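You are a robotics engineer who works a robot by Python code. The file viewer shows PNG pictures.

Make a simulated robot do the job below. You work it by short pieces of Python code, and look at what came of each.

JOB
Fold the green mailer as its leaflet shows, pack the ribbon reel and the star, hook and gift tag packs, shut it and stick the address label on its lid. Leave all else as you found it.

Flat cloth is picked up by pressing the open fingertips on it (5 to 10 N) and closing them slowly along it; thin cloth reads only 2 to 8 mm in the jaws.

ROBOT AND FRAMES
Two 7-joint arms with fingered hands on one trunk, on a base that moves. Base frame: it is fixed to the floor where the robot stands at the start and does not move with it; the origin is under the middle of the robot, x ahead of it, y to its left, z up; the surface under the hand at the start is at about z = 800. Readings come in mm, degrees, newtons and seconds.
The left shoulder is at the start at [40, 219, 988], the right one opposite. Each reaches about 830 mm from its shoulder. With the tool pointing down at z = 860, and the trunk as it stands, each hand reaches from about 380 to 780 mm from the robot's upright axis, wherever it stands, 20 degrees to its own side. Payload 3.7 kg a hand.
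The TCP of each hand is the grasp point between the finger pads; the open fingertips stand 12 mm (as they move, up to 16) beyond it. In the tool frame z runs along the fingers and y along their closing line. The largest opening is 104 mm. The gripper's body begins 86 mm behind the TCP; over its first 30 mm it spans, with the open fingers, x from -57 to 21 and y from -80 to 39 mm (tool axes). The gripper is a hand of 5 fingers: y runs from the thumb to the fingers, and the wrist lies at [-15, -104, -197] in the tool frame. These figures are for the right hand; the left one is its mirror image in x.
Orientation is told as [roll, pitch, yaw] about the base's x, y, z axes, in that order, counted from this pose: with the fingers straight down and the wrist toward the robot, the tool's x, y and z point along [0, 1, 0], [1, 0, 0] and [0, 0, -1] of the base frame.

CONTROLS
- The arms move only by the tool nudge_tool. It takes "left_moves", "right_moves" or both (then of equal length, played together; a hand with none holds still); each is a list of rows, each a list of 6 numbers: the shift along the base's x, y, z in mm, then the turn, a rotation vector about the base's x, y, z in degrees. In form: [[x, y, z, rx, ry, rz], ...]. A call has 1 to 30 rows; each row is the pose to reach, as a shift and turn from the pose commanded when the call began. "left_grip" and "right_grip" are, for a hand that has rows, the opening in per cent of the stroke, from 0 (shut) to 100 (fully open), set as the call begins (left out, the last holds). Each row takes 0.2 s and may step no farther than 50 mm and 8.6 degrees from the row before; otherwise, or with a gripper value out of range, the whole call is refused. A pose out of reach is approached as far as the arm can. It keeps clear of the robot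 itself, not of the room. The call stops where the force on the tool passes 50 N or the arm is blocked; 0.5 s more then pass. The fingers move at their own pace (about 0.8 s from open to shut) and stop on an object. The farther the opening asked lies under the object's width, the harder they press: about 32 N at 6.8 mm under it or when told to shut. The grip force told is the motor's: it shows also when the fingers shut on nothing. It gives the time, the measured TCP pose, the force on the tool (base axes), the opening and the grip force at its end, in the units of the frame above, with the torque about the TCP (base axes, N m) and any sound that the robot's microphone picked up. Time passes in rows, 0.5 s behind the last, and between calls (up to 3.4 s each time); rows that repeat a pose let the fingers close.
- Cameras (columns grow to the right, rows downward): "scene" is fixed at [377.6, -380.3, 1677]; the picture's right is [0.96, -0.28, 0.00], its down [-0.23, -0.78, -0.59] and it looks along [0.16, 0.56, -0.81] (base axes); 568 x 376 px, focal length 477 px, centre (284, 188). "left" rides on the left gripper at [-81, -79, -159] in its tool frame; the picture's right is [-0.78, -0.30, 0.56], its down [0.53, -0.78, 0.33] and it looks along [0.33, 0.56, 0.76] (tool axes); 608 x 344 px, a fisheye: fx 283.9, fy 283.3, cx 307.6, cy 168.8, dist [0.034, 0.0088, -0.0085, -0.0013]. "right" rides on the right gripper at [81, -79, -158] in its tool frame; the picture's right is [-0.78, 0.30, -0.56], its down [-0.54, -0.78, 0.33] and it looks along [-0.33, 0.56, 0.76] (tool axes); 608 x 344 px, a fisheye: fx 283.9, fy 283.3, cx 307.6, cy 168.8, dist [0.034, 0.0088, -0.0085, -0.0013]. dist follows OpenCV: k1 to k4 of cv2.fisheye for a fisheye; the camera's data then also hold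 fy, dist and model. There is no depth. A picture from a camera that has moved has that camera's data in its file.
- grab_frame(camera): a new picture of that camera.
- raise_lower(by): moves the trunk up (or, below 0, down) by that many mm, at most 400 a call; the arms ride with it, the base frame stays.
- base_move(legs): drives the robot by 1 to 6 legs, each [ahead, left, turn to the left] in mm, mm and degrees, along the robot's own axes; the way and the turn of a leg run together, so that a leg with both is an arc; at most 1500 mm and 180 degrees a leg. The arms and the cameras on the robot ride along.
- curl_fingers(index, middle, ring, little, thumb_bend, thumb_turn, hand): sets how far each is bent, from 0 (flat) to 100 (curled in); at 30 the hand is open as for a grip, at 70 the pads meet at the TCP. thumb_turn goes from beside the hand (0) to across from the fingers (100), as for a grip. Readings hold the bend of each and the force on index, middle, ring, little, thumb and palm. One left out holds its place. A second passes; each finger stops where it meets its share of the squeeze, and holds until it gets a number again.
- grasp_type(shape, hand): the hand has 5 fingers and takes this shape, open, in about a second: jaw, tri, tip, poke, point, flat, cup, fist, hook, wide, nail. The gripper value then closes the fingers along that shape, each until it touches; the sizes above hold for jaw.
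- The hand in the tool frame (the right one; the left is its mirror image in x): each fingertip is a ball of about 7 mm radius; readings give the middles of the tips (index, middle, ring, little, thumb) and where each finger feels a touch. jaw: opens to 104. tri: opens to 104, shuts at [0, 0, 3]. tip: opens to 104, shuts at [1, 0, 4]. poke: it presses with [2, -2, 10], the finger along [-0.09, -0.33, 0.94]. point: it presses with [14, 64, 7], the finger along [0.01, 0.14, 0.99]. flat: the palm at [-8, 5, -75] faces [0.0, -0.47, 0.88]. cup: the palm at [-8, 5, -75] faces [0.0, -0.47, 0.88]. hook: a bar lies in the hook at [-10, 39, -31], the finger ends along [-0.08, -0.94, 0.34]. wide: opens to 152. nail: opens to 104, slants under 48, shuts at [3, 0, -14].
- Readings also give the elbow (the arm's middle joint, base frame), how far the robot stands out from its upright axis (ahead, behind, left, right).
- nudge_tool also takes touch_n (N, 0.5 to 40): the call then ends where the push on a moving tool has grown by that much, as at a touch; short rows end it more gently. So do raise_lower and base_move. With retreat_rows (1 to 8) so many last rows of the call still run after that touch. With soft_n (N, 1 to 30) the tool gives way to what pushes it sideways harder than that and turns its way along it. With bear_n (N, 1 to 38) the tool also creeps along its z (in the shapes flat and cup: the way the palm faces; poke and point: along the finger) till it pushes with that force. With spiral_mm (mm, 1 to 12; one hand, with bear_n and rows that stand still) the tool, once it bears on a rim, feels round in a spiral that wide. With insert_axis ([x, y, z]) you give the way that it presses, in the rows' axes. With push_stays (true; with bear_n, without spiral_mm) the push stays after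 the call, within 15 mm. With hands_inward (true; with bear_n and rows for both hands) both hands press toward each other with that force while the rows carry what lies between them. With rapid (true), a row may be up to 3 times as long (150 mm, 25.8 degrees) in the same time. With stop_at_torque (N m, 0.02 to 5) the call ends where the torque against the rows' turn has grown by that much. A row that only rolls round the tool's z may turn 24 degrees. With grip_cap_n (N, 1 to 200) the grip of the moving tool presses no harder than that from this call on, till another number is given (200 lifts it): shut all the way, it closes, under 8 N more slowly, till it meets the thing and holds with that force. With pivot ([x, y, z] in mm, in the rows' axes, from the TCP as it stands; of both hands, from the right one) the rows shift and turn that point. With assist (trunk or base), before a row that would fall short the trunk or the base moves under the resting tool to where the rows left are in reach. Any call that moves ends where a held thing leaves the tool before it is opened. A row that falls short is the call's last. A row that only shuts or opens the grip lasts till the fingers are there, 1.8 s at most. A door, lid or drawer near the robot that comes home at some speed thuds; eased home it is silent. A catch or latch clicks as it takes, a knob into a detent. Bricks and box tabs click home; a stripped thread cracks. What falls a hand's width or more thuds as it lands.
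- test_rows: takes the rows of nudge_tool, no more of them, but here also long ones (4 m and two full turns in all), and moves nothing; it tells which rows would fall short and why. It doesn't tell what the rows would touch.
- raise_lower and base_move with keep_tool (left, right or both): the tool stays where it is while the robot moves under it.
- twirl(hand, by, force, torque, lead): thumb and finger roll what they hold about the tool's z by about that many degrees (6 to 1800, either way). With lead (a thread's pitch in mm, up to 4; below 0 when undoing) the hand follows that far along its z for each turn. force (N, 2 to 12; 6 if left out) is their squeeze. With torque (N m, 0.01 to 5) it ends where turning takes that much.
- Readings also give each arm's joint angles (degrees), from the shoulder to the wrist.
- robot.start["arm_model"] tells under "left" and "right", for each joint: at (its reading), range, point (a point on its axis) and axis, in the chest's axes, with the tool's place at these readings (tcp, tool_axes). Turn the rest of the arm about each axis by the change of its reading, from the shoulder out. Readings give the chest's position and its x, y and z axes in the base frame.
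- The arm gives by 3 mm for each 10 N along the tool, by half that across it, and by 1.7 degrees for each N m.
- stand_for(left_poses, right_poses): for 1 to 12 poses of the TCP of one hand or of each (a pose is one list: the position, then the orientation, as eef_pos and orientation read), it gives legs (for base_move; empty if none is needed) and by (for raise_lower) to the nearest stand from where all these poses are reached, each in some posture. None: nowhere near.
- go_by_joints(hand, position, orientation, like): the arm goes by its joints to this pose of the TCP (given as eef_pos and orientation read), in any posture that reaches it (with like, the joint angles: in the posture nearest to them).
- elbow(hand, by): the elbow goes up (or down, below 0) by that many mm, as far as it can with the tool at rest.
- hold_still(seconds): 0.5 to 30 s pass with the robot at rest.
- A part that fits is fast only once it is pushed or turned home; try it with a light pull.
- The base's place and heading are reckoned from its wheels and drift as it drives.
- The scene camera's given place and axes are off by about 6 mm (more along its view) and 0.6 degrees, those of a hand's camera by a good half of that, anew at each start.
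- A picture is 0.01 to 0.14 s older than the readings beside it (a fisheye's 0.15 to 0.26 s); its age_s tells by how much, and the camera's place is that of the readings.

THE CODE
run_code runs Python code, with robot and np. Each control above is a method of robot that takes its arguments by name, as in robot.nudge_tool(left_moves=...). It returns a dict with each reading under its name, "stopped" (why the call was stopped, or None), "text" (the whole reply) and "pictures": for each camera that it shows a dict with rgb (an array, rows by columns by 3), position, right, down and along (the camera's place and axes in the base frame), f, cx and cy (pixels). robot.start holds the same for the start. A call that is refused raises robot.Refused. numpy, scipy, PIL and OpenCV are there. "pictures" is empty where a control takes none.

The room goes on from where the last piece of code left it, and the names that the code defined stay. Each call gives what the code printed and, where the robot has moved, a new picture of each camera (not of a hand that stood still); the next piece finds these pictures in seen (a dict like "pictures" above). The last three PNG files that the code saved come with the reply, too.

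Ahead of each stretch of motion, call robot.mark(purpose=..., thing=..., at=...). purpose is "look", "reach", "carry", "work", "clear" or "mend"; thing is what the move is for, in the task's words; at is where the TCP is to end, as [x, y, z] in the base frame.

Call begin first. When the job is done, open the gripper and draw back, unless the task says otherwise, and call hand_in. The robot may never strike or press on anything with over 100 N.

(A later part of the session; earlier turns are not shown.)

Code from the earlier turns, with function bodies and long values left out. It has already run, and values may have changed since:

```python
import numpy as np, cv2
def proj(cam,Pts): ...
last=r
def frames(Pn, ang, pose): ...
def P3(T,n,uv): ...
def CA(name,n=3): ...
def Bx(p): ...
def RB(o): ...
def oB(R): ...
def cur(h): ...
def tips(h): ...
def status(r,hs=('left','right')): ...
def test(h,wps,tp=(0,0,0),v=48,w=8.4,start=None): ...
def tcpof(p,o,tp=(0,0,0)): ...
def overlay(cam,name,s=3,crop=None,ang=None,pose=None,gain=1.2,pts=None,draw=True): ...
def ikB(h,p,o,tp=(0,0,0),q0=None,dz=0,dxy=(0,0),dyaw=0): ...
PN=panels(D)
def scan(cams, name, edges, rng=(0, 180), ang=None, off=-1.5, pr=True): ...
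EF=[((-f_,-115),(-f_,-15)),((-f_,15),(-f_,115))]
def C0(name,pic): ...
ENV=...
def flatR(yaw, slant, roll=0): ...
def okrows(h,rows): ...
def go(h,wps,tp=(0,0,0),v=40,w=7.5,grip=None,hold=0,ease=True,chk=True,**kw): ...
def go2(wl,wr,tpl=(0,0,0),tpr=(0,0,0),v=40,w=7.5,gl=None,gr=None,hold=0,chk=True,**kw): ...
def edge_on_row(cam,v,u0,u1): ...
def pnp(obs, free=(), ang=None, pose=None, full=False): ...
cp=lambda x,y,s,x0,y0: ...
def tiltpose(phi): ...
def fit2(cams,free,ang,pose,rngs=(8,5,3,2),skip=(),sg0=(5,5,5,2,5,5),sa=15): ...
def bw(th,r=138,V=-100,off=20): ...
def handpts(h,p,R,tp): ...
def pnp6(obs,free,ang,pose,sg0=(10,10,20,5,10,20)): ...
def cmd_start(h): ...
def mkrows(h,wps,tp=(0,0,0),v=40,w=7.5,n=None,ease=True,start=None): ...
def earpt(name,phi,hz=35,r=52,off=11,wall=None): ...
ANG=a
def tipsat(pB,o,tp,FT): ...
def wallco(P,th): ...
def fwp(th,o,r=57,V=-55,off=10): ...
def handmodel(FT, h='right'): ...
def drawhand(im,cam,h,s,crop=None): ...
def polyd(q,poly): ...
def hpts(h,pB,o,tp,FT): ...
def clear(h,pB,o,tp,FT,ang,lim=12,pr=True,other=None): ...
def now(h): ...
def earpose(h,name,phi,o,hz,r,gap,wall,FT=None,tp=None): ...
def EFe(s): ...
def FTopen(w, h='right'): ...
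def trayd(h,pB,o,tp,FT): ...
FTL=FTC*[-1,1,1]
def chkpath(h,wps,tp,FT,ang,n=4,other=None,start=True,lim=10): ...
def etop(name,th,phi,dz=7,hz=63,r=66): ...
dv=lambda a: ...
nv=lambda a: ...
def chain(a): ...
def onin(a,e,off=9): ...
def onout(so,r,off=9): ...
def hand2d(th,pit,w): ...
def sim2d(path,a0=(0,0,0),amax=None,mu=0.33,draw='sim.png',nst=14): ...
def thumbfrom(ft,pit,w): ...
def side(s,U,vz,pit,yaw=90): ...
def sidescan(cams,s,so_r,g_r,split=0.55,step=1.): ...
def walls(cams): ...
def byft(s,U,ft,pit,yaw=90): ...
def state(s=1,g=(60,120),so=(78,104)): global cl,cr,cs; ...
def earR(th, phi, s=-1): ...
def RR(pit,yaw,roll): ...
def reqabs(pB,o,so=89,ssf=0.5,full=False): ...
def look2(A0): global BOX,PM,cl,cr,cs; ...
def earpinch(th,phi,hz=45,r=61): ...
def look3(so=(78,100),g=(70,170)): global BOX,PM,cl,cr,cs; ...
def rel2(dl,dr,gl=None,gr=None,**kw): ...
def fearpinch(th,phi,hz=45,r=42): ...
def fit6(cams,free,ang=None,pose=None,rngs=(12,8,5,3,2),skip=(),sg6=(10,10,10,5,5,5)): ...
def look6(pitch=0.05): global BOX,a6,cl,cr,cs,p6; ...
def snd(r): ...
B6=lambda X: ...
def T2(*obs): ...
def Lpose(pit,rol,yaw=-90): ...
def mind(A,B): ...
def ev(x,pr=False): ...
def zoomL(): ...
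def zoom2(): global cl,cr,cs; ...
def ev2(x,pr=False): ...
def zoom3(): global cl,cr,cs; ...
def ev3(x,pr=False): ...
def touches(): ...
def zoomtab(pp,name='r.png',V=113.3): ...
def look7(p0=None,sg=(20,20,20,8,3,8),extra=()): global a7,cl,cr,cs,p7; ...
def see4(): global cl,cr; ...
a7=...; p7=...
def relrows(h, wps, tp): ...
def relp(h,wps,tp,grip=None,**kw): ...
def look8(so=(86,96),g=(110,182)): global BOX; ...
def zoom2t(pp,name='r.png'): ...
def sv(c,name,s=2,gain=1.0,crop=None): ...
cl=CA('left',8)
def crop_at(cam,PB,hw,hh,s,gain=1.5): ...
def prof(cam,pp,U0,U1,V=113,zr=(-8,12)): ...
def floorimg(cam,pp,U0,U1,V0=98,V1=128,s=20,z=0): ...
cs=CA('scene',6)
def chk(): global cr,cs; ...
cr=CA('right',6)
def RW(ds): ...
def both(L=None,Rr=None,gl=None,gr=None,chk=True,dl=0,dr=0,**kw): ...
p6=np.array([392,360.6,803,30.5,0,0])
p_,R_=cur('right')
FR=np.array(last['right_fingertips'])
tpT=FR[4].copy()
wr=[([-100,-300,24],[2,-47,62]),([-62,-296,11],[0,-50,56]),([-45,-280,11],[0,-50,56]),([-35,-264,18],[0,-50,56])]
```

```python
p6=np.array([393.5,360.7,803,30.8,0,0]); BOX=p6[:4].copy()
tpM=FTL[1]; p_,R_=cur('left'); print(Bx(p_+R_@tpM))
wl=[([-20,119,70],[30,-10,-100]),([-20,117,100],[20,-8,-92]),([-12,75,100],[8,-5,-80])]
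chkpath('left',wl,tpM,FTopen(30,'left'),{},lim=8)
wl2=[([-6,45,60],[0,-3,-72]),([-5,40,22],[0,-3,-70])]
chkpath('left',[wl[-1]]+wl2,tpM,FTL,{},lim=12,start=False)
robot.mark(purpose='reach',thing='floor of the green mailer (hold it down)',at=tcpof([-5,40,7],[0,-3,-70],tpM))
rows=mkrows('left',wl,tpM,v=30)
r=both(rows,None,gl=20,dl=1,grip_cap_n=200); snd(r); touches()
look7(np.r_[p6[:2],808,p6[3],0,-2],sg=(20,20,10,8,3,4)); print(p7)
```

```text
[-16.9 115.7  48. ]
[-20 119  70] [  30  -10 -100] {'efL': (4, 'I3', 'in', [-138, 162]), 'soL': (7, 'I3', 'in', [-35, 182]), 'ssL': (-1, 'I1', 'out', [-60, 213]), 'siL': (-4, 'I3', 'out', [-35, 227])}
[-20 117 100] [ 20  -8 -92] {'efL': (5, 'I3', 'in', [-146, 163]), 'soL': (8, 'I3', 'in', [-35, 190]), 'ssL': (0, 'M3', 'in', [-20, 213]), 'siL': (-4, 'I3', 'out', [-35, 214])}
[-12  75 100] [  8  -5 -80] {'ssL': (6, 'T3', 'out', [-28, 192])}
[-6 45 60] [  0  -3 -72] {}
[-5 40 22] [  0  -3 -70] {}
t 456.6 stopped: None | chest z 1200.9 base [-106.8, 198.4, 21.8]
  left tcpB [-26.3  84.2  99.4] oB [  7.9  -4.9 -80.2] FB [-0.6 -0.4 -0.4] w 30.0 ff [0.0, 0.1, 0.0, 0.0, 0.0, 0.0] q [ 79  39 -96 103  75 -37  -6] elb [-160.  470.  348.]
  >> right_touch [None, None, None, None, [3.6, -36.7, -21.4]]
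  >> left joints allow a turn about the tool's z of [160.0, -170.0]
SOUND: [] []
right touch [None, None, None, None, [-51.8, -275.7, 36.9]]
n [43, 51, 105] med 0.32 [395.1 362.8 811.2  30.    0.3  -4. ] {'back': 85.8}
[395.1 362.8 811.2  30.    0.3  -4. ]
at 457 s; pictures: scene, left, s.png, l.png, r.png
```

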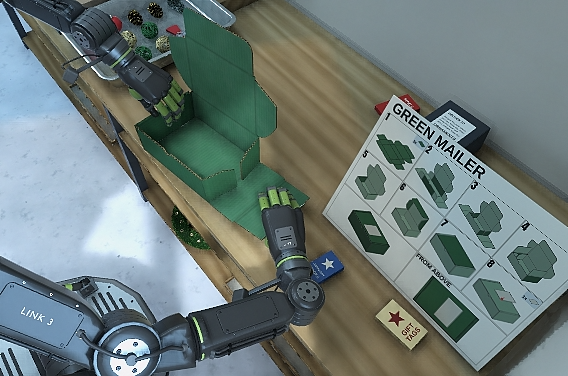

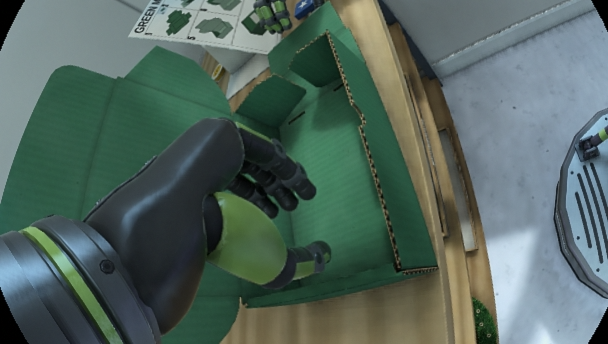

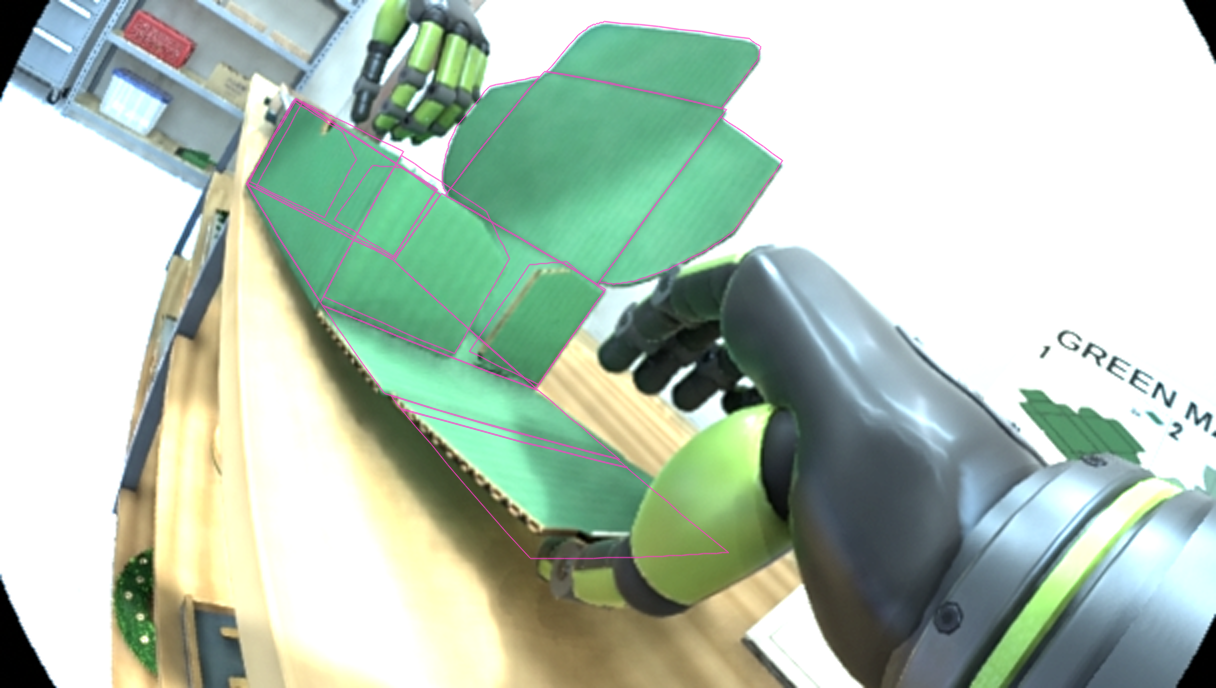

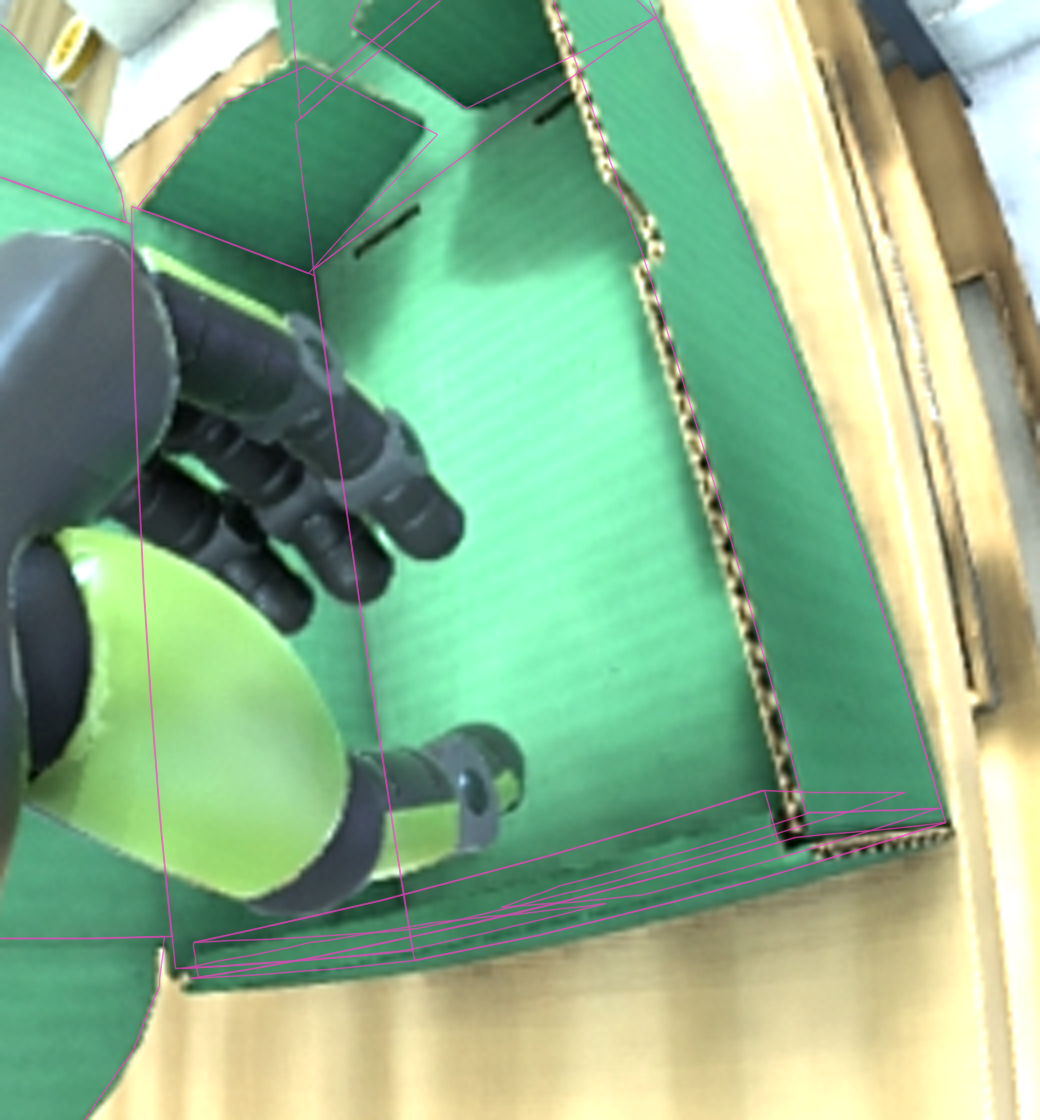

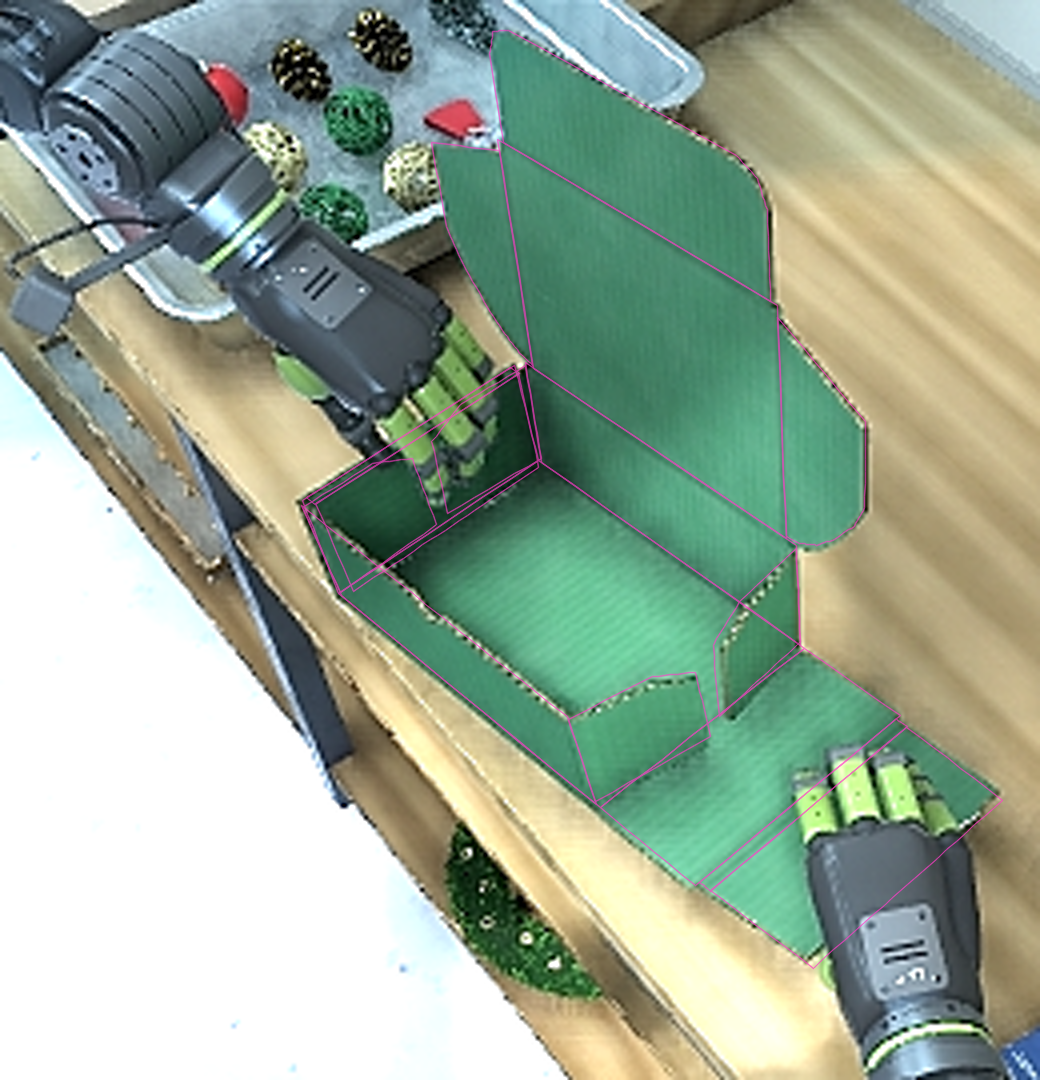

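```python
p6=np.array([394.5,362.5,803,30.0,0,0]); BOX=p6[:4].copy()
rows=np.vstack([mkrows('left',[([-6,46,60],[0,-3,-72]),([-5,40,18],[0,-3,-70])],tpM,v=30)]+[mkrows('left',[(p,[0,-3,-70])],tpM,n=1) for p in ([-5,40,11],[-5.3,41,5],[-6,42.5,0],[-6.5,44,-4])])
r=both(rows,None,gl=0); print(tips('left').round(1)); touches()
def lookR(p0,angs=('back',),sg=(10,10,0.5,5,0.2,0.2)):
    global cl,cr,cs,p7,a7
    cr=CA('right',4); cl=CA('left',4); cs=CA('scene')
    a7,p7=fit6([cl,cr,cs],list(angs),pose=p0,rngs=(16,12,8,5,3,2),skip=tuple(k for k in ('ebL','efL','siL','ssL','front','efR','ebR','soR','ssR','siR') if k not in angs),sg6=sg)
    for k in angs: ANG[k]=a7[k]
    overlay(cr,'s.png',s=2,gain=1.5,pose=p7); overlay(cl,'l.png',s=2,gain=1.8,pose=p7); overlay(cs,'r.png',s=3,gain=1.5,crop=(80,0,380,300),pose=p7)
ANG.update(soR=13,ssR=2,siR=2); lookR(p6); print(p7)
```

```text
t 458.9 stopped: None | chest z 1200.5 base [-106.8, 198.4, 21.8]
  left tcpB [-18.   43.4   9.9] oB [  0.   -3.6 -70. ] FB [-0.7 -0.5 16. ] w 0.0 ff [0.0, 0.0, 0.0, 0.1, 0.0, 0.1] q [ 70  28 -98  86  73 -31   0] elb [-156.  414.  298.]
  >> right_touch [None, None, None, None, [4.4, -36.9, -18.3]]
  >> left joints allow a turn about the tool's z of [0.0, 0.0]
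[[-22.8  41.7   6.8]
 [ -6.2  46.3   8.4]
 [  9.9  49.8  10. ]
 [ 24.1  53.8  22. ]
 [-16.3  44.5  10.1]]
right touch [None, None, None, None, [-50.2, -275.9, 34.4]]
n [30, 42, 77] med 0.22 [395.1 363.3 802.9  29.8   0.1   0.1] {'back': 85.6}
[395.1 363.3 802.9  29.8   0.1   0.1]
at 459 s; pictures: scene, right, left, s.png, l.png, r.png
```

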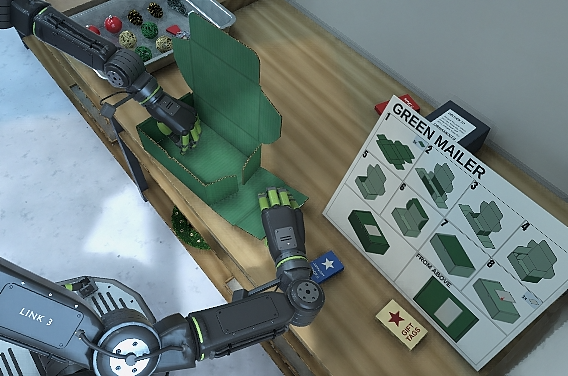

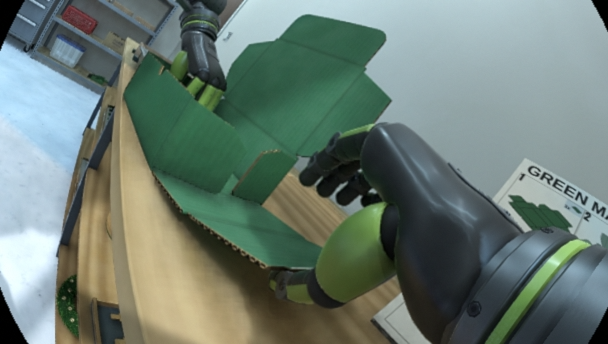

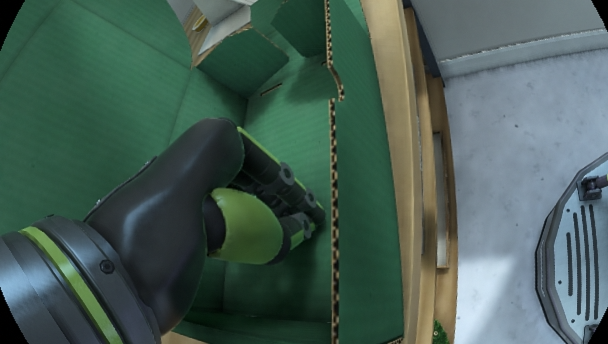

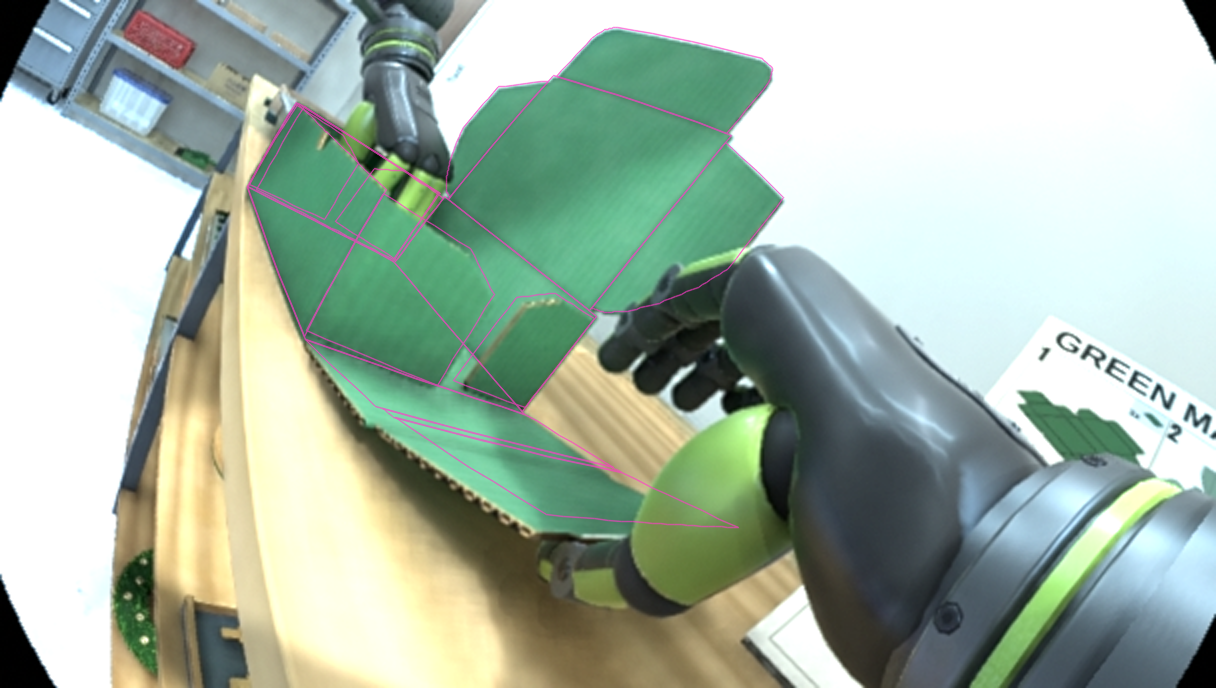

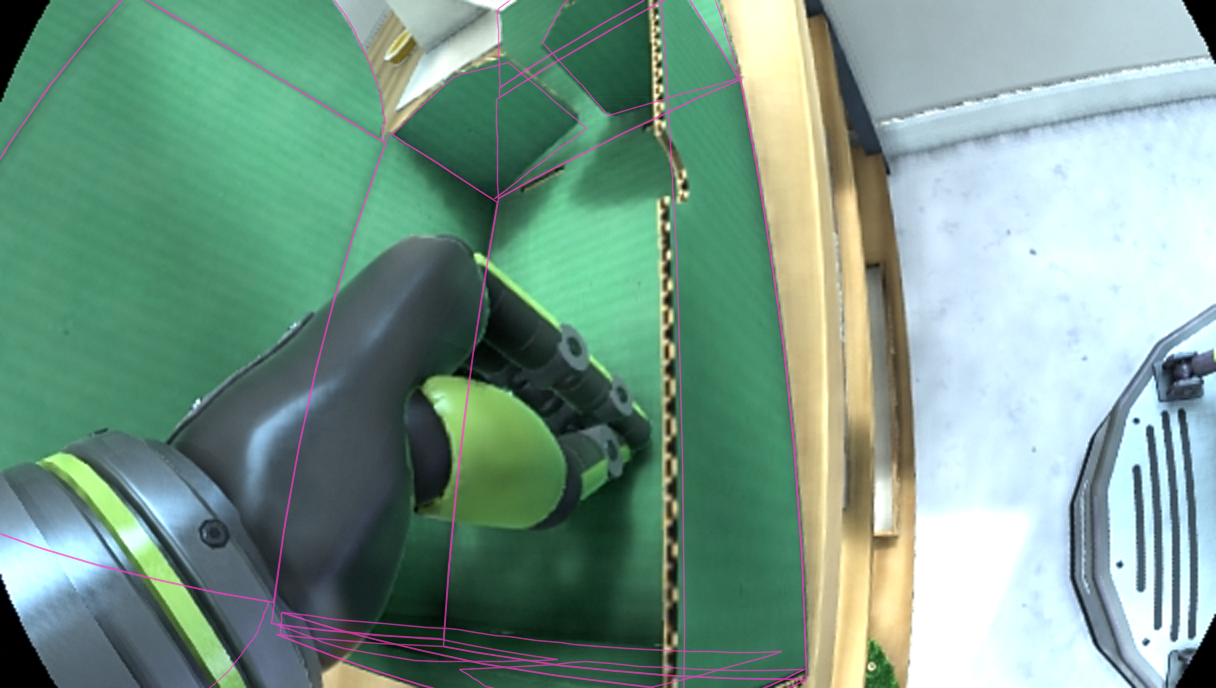

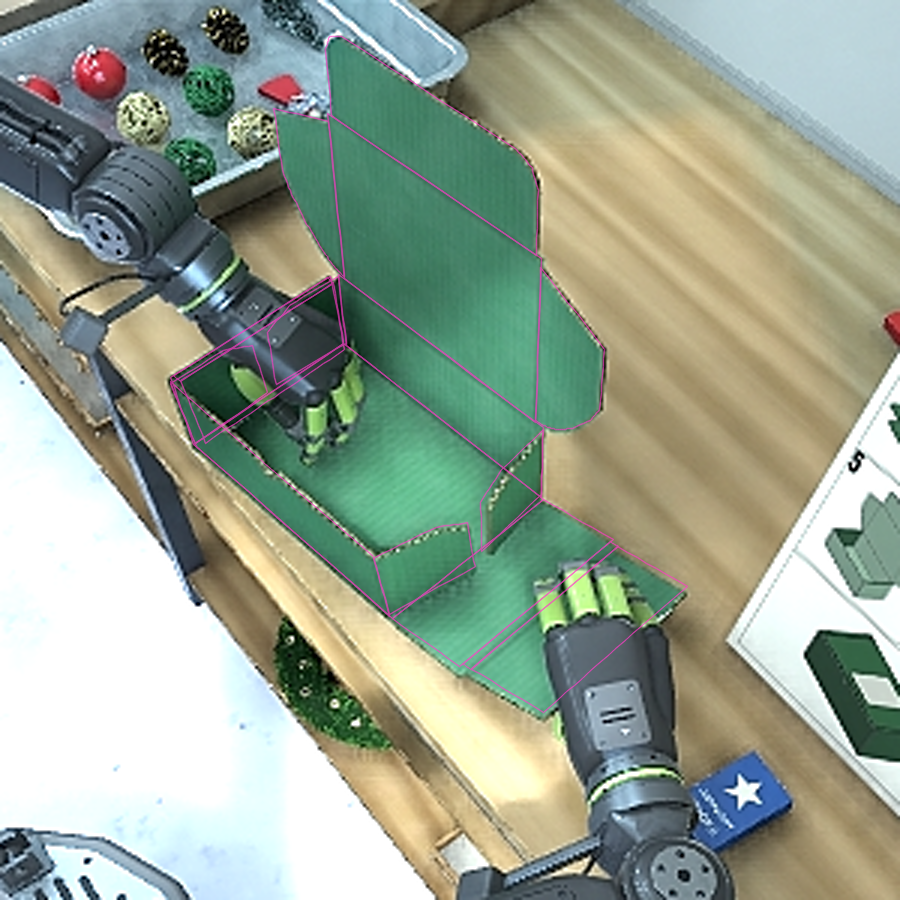

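```python
p6=np.array([395.1,363.3,803,29.8,0,0]); BOX=p6[:4].copy(); print(tips('right').round(1))
def AR(a): return {'soR':a[0],'ssR':a[1],'siR':a[2],'efR':max(78,a[0]),'ebR':max(80,a[0])}
seq=[((22,2,1),58,-33,-50,57),((38,6,4),55,-28,-49,60),((55,14,10),52,-22,-46,65),((70,23,17),50,-18,-43,70),((81,32,26),47,-15,-40,75),((87,38,31),45,-15,-38,78)]
wr=[([U,-onin(a,e)[0],onin(a,e)[1]],[0,pit,yaw]) for a,e,U,pit,yaw in seq]
L=now('left')
for (a,*_),(p,o) in zip(seq,wr): clear('right',p,o,tpT,FR,AR(a),other=L); print('   ',ikB('right',p,o,tpT))
back=[([-18,-150,116],[-5,-40,76]),([-25,-225,116],[-15,-40,72]),([-35,-262,108],[-24,-38,72])]
for p,o in back: clear('right',p,o,tpT,FR,AR((54,18,10)),other=L,lim=20); print('   ',ikB('right',p,o,tpT))
test('right',wr+back,tpT)
```

```text
[[ -15.8 -220.6   77. ]
 [  -1.8 -229.7   77. ]
 [  11.9 -241.    79.9]
 [  20.3 -256.6   88.4]
 [ -37.8 -266.7   18.7]]
[ -33 -256   47] [  0 -50  57] {'siR': (-5, 'T2', 'out', [-43, -282])}
    q [  30   40  -22   54  136  -73 -100] err 0.0 elbow [-397. -333.  192.] wrist [-127. -428.  126.]
[ -28 -231   86] [  0 -49  60] {'siR': (-1, 'T3', 'out', [-28, -260])}
    q [ 31  42 -24  63 134 -70 -92] err 0.0 elbow [-397. -341.  201.] wrist [-113. -407.  169.]
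[ -22 -187  119] [  0 -46  65] {'siR': (-1, 'T3', 'out', [-22, -257])}
    q [ 36  42 -28  71 130 -67 -84] err 0.0 elbow [-382. -340.  210.] wrist [ -89. -365.  211.]
[ -18 -138  129] [  0 -43  70] {'siR': (-2, 'T3', 'out', [-18, -255])}
    q [ 40  39 -32  74 125 -66 -79] err 0.0 elbow [-360. -329.  212.] wrist [ -68. -317.  231.]
[ -15 -100  120] [  0 -40  75] {'siR': (-3, 'T3', 'out', [-15, -252])}
    q [ 43  34 -36  73 121 -68 -77] err 0.0 elbow [-338. -311.  211.] wrist [ -47. -277.  232.]
[-15 -82 109] [  0 -38  78] {'siR': (-3, 'T3', 'out', [-15, -250])}
    q [ 44  32 -38  71 118 -69 -78] err 0.0 elbow [-327. -300.  211.] wrist [ -37. -257.  227.]
[ -18 -150  116] [ -5 -40  76] {'siR': (-4, 'T1', 'in', [-31, -291])}
    q [ 41  39 -33  72 123 -70 -83] err 0.0 elbow [-357. -329.  214.] wrist [ -64. -323.  228.]
[ -25 -225  116] [-15 -40  72] {'siR': (17, 'I3', 'in', [-12, -299])}
    q [ 32  47 -25  77 126 -63 -91] err 0.0 elbow [-408. -358.  216.] wrist [-116. -382.  225.]
[ -35 -262  108] [-24 -38  72] {'siR': (15, 'I3', 'out', [-21, -293])}
    q [ 23  50 -19  81 127 -57 -98] err 0.0 elbow [-444. -368.  214.] wrist [-152. -401.  217.]
every row is in reach
right fingertips at the last pose, as now bent (base frame): [[478.0, 181.0, 956.0], [494.0, 179.0, 961.0], [508.0, 177.0, 970.0], [519.0, 169.0, 984.0], [495.0, 120.0, 910.0]]
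at 459 s; pictures: scene
```

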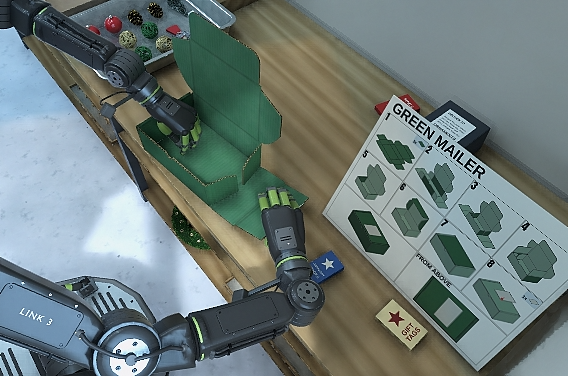

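```python
robot.mark(purpose='work',thing='right side wall of the green mailer (fold up)',at=tcpof(*wr[-1],tpT))
r=go('right',wr,tpT,v=26); print(tips('right').round(1)); touches(); status(last,('left',))
ANG.update(AR((87,38,31))); lookR(p6,('back','soR','ssR','siR')); print(p7,ANG)
```

```text
t 461.6 stopped: None | chest z 1200.0 base [-106.8, 198.4, 21.8]
  right tcpB [ -8.  -53.7 135.6] oB [ -0.2 -37.9  77.8] FB [ 0.3 -2.5  1.2] w 63.4 ff [0.0, 0.0, 0.0, 0.0, 2.9, 0.0] q [ 45  33 -40  72 120 -68 -78] elb [-327. -299.  214.]
  >> right_touch [None, None, None, None, [3.6, -44.8, 10.9]]
  >> right joints allow a turn about the tool's z of [50.0, -100.0]
[[ -6.9 -20.8 155.8]
 [  9.4 -24.5 156. ]
 [ 26.3 -29.6 159.3]
 [ 39.8 -39.2 170.3]
 [-13.  -83.4 108.6]]
right touch [None, None, None, None, [-17.5, -81.0, 99.5]]
t 461.6 stopped: None | chest z 1200.0 base [-106.8, 198.4, 21.8]
  left tcpB [-19.2  43.1   9.7] oB [  0.   -3.6 -69.8] FB [-0.7 -2.8 15.2] w 0.0 ff [0.0, 0.0, 0.0, 0.0, 0.1, 0.0] q [ 70  28 -98  86  73 -31   0] elb [-161.  414.  299.]
  >> right_touch [None, None, None, None, [3.6, -44.8, 10.9]]
  >> right joints allow a turn about the tool's z of [50.0, -100.0]
n [22, 11, 52] med 0.15 [396.5 364.2 802.1  29.8   0.1   0.2] {'back': 86.0, 'soR': 98.7, 'ssR': 71.3, 'siR': 53.5}
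[396.5 364.2 802.1  29.8   0.1   0.2] {'front': 88, 'back': np.float64(86.02058959127906), 'wR': np.float64(5.93850542752475), 'lid': -0.5, 'ebR': 87, 'ebL': 90, 'efR': 87, 'wL': np.float64(-0.11023784248675754), 'efL': 90, 'soL': 90, 'ssL': 88, 'siL': 92, 'soR': np.float64(98.69175943619145), 'ssR': np.float64(71.3169206136971), 'siR': np.float64(53.46369349166688)}
at 462 s; pictures: scene, right, s.png, l.png, r.png
```

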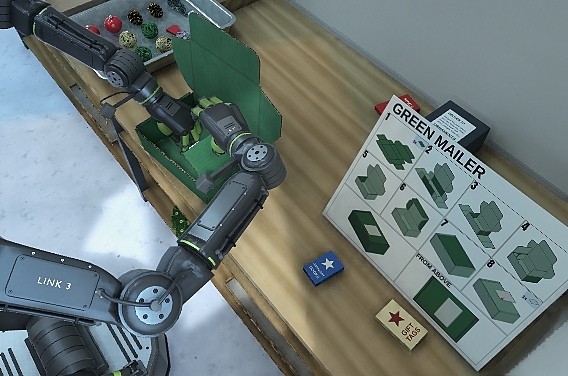

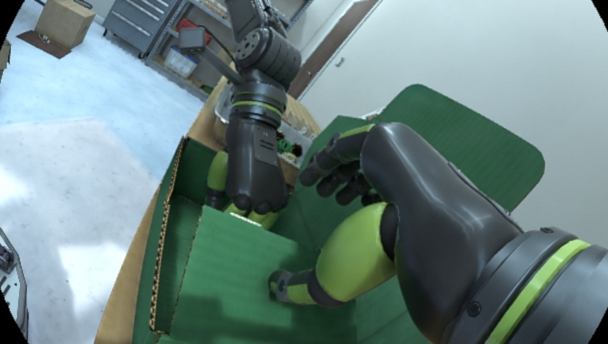

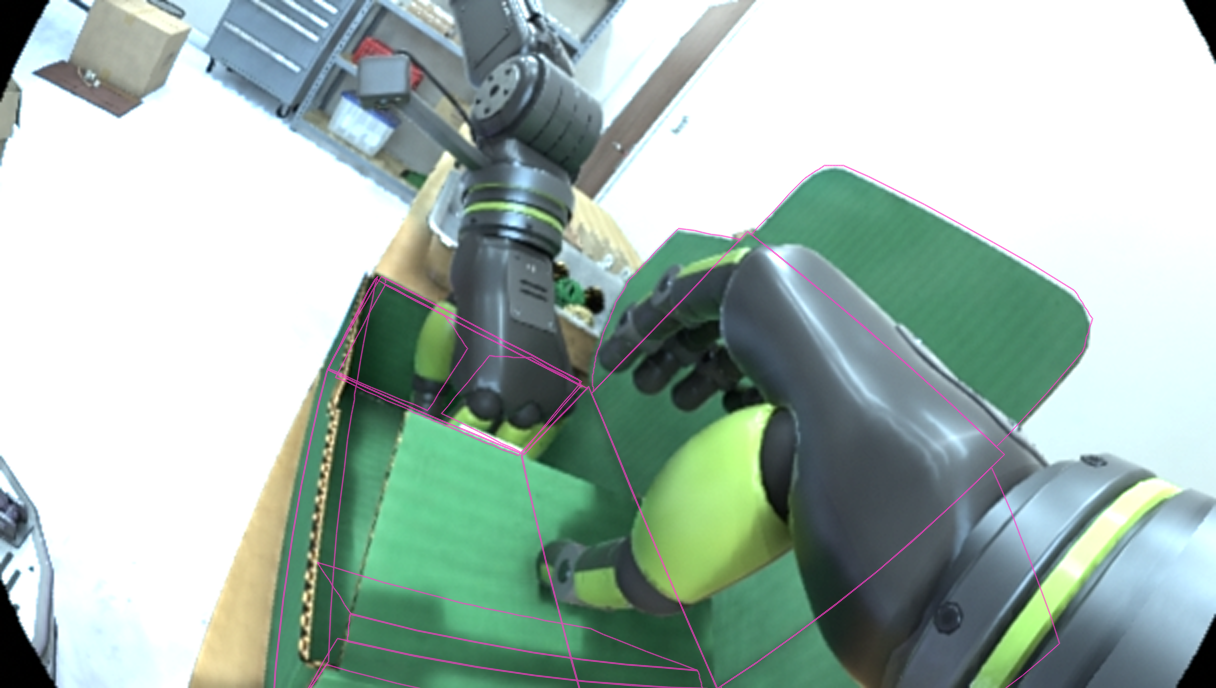

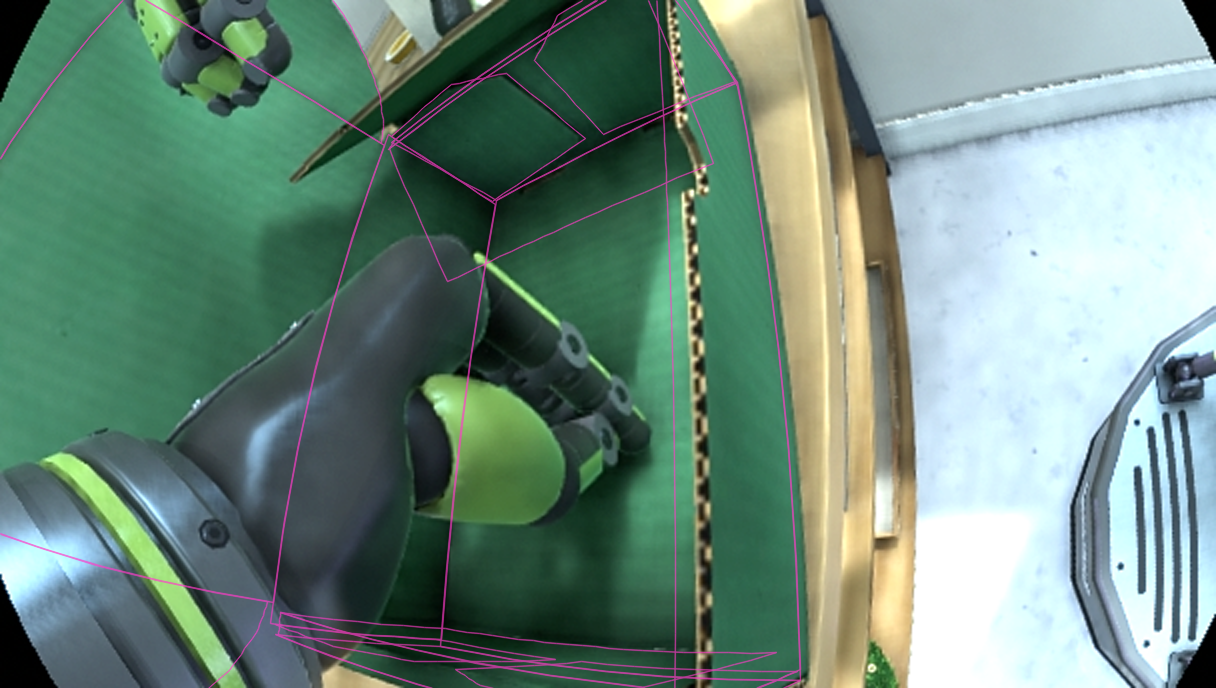

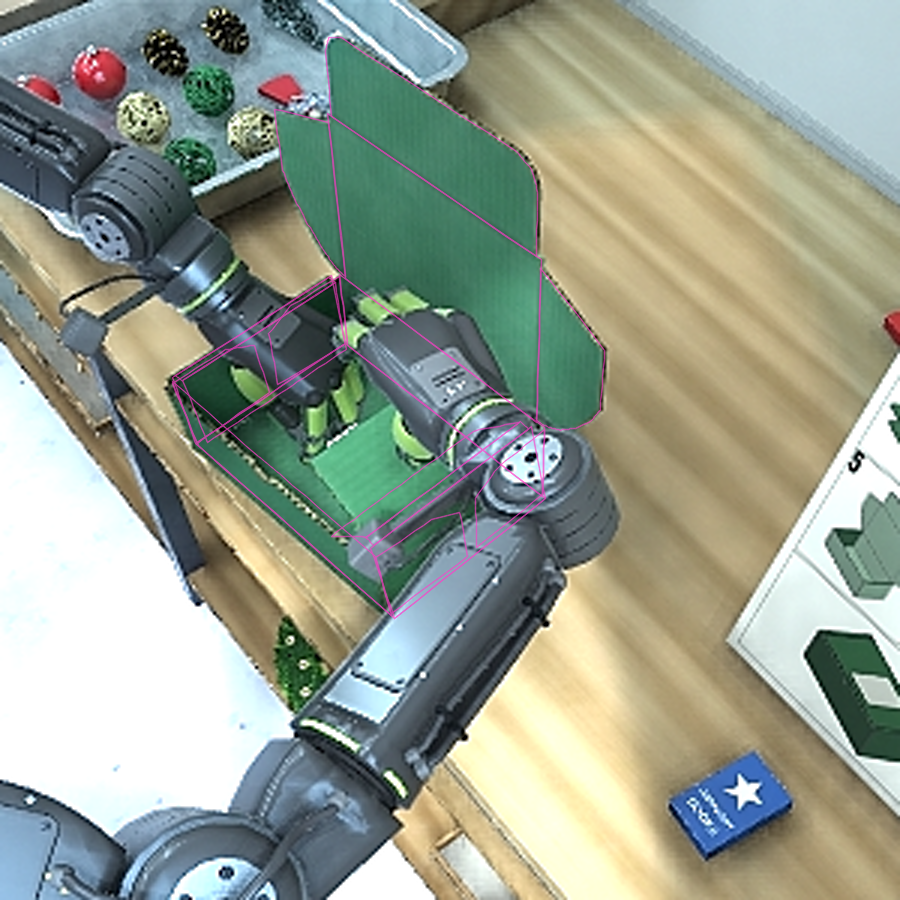

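```python
back=[([-18,-150,116],[-4,-40,76]),([-25,-215,114],[-12,-40,73]),([-32,-250,108],[-20,-38,74])]
robot.mark(purpose='reach',thing='right inner wall of the green mailer (fingertips behind it)',at=tcpof(*back[-1],tpT))
r=go('right',back,tpT,v=38); print(tips('right').round(1)); touches(); status(last,('left',))
ANG.update(AR((56,18,10))); ANG['front']=85; lookR(p6,('back','soR')); print(p7,ANG); print(scan([cl,cr,cs],'front',EF,(76,100)))
```

```text
t 463.4 stopped: None | chest z 1200.1 base [-106.8, 198.4, 21.8]
  right tcpB [ -26.3 -220.1  134.1] oB [-20.  -38.5  74.4] FB [ 1.3  0.7 -0.2] w 62.0 ff [0.0, 0.1, 0.0, 0.0, 0.0, 0.1] q [ 28  49 -22  77 127 -63 -96] elb [-425. -361.  217.]
  >> right joints allow a turn about the tool's z of [50.0, -110.0]
[[ -21.4 -187.   153.3]
 [  -7.3 -194.7  157.9]
 [   6.2 -203.6  165.6]
 [  13.3 -215.4  180.1]
 [ -33.2 -248.   108.1]]
t 463.4 stopped: None | chest z 1200.1 base [-106.8, 198.4, 21.8]
  left tcpB [-17.1  43.3   9.5] oB [ -0.1  -3.7 -69.7] FB [ 1.2 -2.1 14.2] w 0.0 ff [0.0, 0.0, 0.0, 0.0, 0.0, 0.0] q [ 70  28 -98  86  73 -31   0] elb [-159.  415.  296.]
  >> right joints allow a turn about the tool's z of [50.0, -110.0]
n [30, 35, 73] med 0.32 [394.7 363.9 803.1  29.9  -0.    0.4] {'back': 85.6, 'soR': 44.5}
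[394.7 363.9 803.1  29.9  -0.    0.4] {'front': 85, 'back': np.float64(85.56152841172441), 'wR': np.float64(5.93850542752475), 'lid': -0.5, 'ebR': 80, 'ebL': 90, 'efR': 78, 'wL': np.float64(-0.11023784248675754), 'efL': 90, 'soL': 90, 'ssL': 88, 'siL': 92, 'soR': np.float64(44.45320004936258), 'ssR': 18, 'siR': 10}
front [(85.5, 0.159), (85.5, 0.221), (85.5, 0.164)]
[(85.5, 0.159), (85.5, 0.221), (85.5, 0.164)]
at 463 s; pictures: scene, right, s.png, l.png, r.png
```

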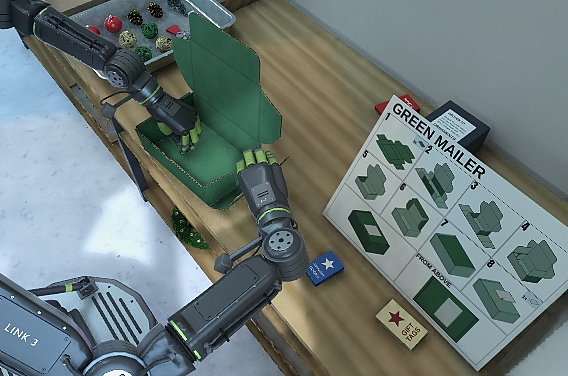

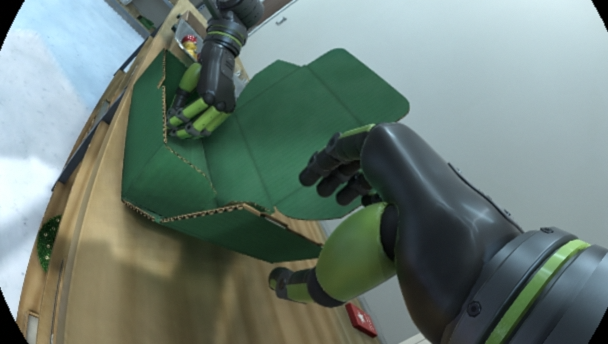

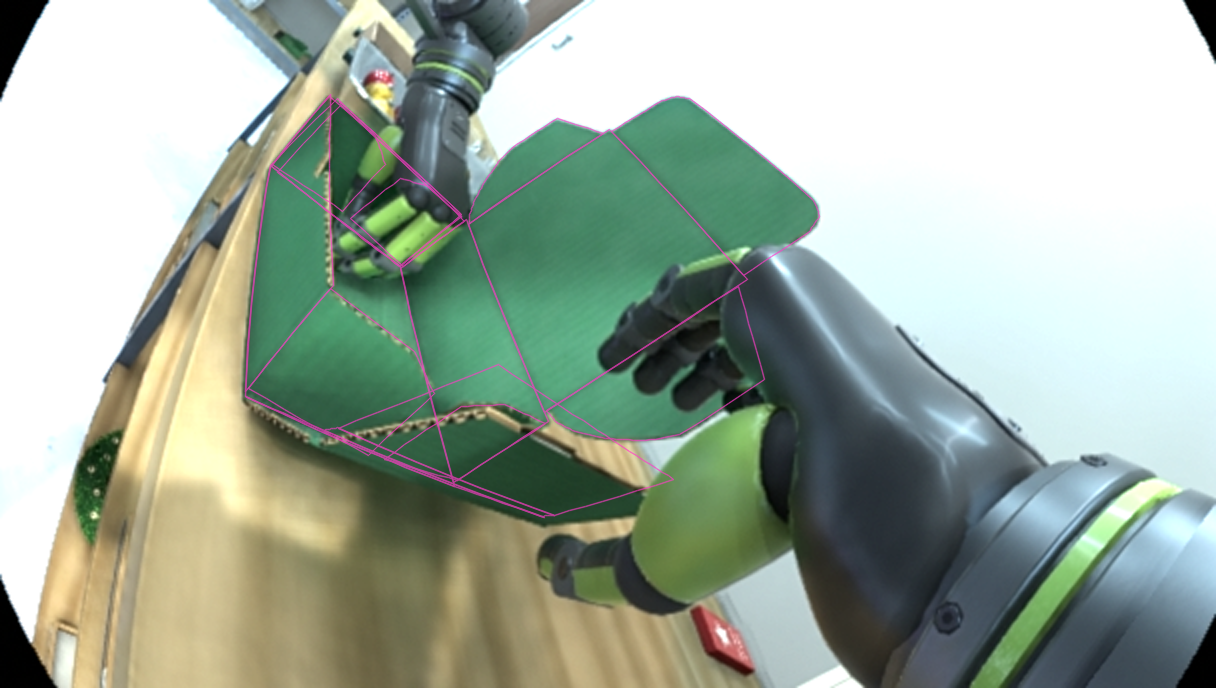

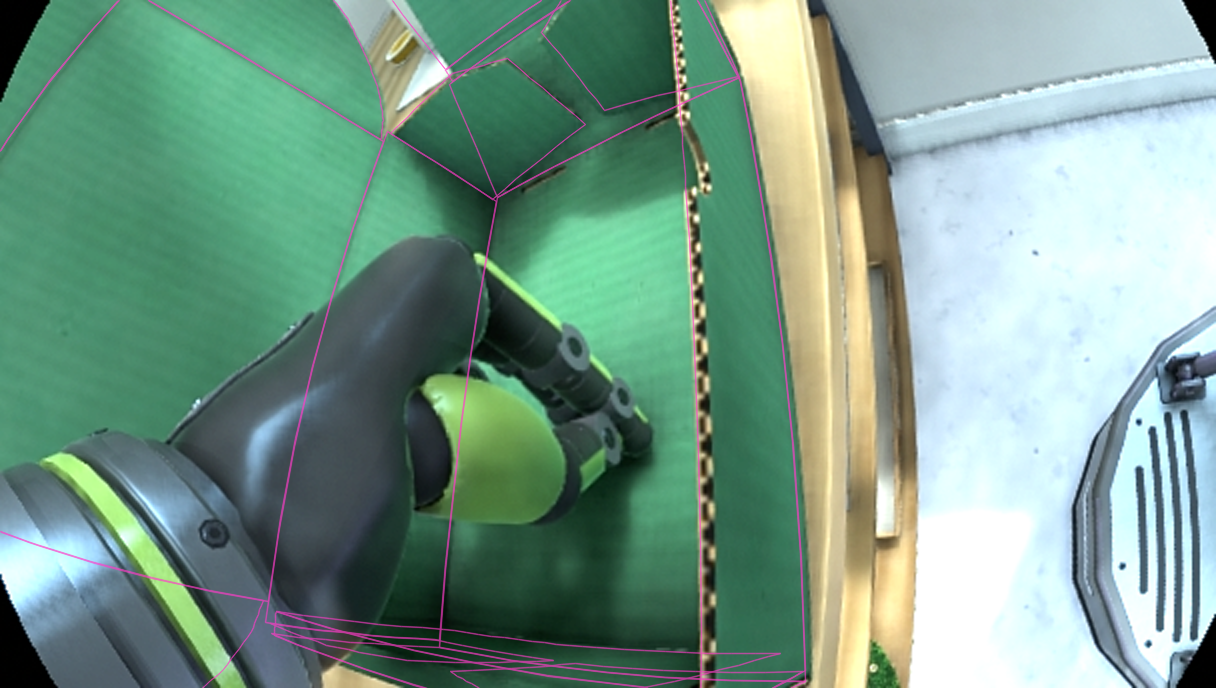

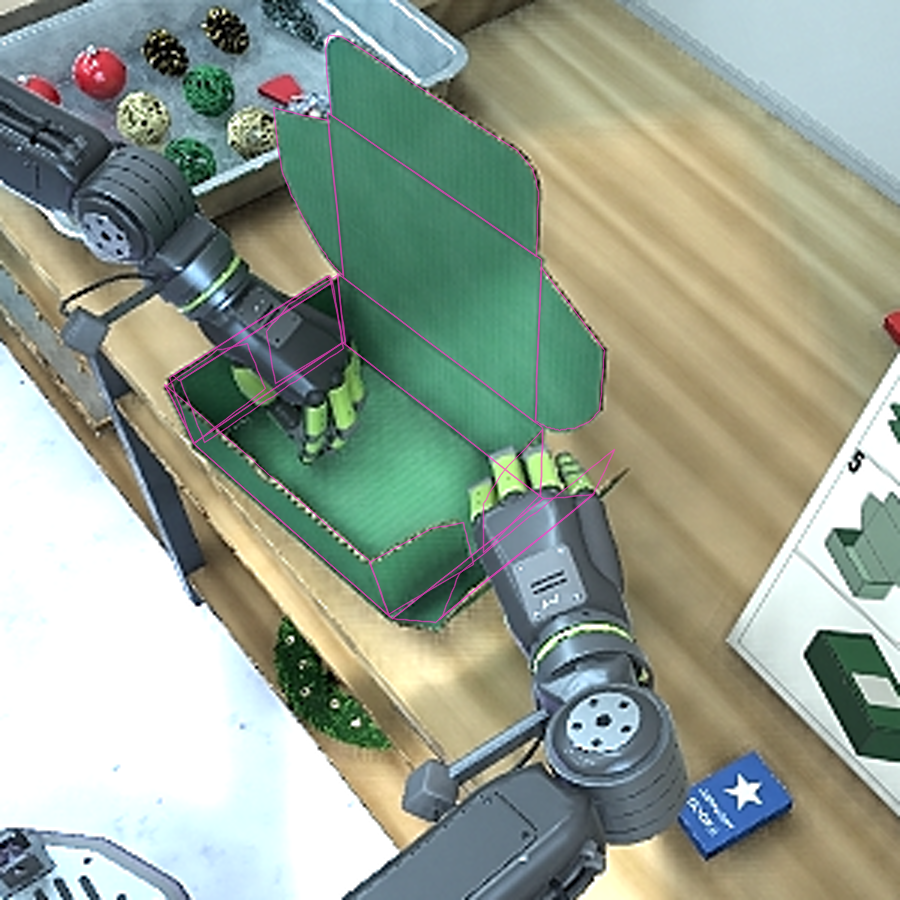

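```python
from scipy.optimize import least_squares
obs=[(cr,'siR',(-71.8,-279.8),(487/2,407/2)),(cr,'soR',(-77.8,-197.5),(310/2,441/2)),(cs,'siR',(71.8,-279.8),(80+628/3,468/3)),(cs,'soR',(-77.8,-197.5),(80+432/3,630/3)),(cr,'soR',(77.8,-197.5),(545/2,523/2))]
def resid(a):
    T=frames(PN,{**ANG,'soR':a[0],'ssR':a[1],'siR':a[1]*0.7},p7)
    return np.concatenate([proj(c,P3(T,n,np.array([q])))[0]-np.array(uv)+0.25 for c,n,q,uv in obs])
s=least_squares(resid,[42,10]); print(s.x,s.fun.round(1)); a0=(s.x[0],s.x[1],s.x[1]*.7); print(np.round(chain(a0)))
FC=np.array([[6,52.5,3.5],[-11,52.5,3.8],[-28,53,0.5],[-43.3,51,-16],[0,-10.6,3.]]); tpI=FC[0]
seq=[((a0[0]+6,a0[1]+2,a0[2]+1),48,-25,[-22,-42,78]),((60,16,11),46,-20,[-25,-40,82]),((72,22,17),44,-18,[-28,-38,86]),((83,30,26),42,-17,[-30,-37,89]),((89,40,36),41,-17,[-30,-36,91]),((90,47,45),40,-17,[-30,-35,92])]
for a,e,U,o in seq:
    p=[U,-onin(a,e,8)[0],onin(a,e,8)[1]]; clear('right',p,o,tpI,FC,AR(a),other=now('left')); print('    thumb',tipsat(p,o,tpI,FC)[4].round(),ikB('right',p,o,tpI))
```

```text
[40.4 15.1] [ 1.6  0.4  0.9 -0.4 -0.4 -0.8  2.4 -0.8 -1.9  1.3]
[[121.  -2.]
 [179.  48.]
 [184.  55.]
 [214. 123.]]
[ -25 -198  106] [-22 -42  78] {'siR': (-2, 'I3', 'out', [-25, -253])}
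    thumb [ -30. -246.   66.] q [  28   42  -21   60  130  -74 -111] err 0.0 elbow [-407. -342.  195.] wrist [-131. -427.  145.]
[ -20 -172  119] [-25 -40  82] {'siR': (-2, 'I3', 'out', [-20, -251])}
    thumb [ -22. -222.   80.] q [  29   42  -23   65  128  -71 -110] err 0.0 elbow [-404. -341.  196.] wrist [-119. -403.  164.]
[ -18 -136  124] [-28 -38  86] {'siR': (-3, 'I3', 'out', [-18, -249])}
    thumb [ -17. -188.   88.] q [  29   41  -24   71  125  -67 -108] err 0.0 elbow [-401. -337.  193.] wrist [-110. -369.  175.]
[ -17 -100  116] [-30 -37  89] {'siR': (-3, 'I3', 'out', [-17, -247])}
    thumb [ -13. -153.   81.] q [  29   39  -26   74  123  -64 -109] err 0.0 elbow [-396. -326.  185.] wrist [-103. -335.  169.]
[-17 -79 100] [-30 -36  91] {'efR': (3, 'T3', 'out', [-138, -190]), 'soR': (0, 'T3', 'out', [-11, -187]), 'ssR': (7, 'T3', 'in', [-11, -183]), 'siR': (-3, 'I3', 'out', [-17, -247])}
    thumb [ -11. -132.   66.] q [  30   36  -29   72  121  -64 -110] err 0.0 elbow [-388. -316.  179.] wrist [ -95. -316.  157.]
[-17 -74  88] [-30 -35  92] {'efR': (0, 'T3', 'out', [-126, -190]), 'soR': (-4, 'T3', 'out', [-10, -175]), 'siR': (-3, 'I3', 'out', [-17, -246])}
    thumb [ -10. -128.   54.] q [  31   35  -30   70  120  -65 -112] err 0.0 elbow [-383. -311.  178.] wrist [ -91. -311.  149.]
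at 463 s; pictures: none, as the robot has not moved
```

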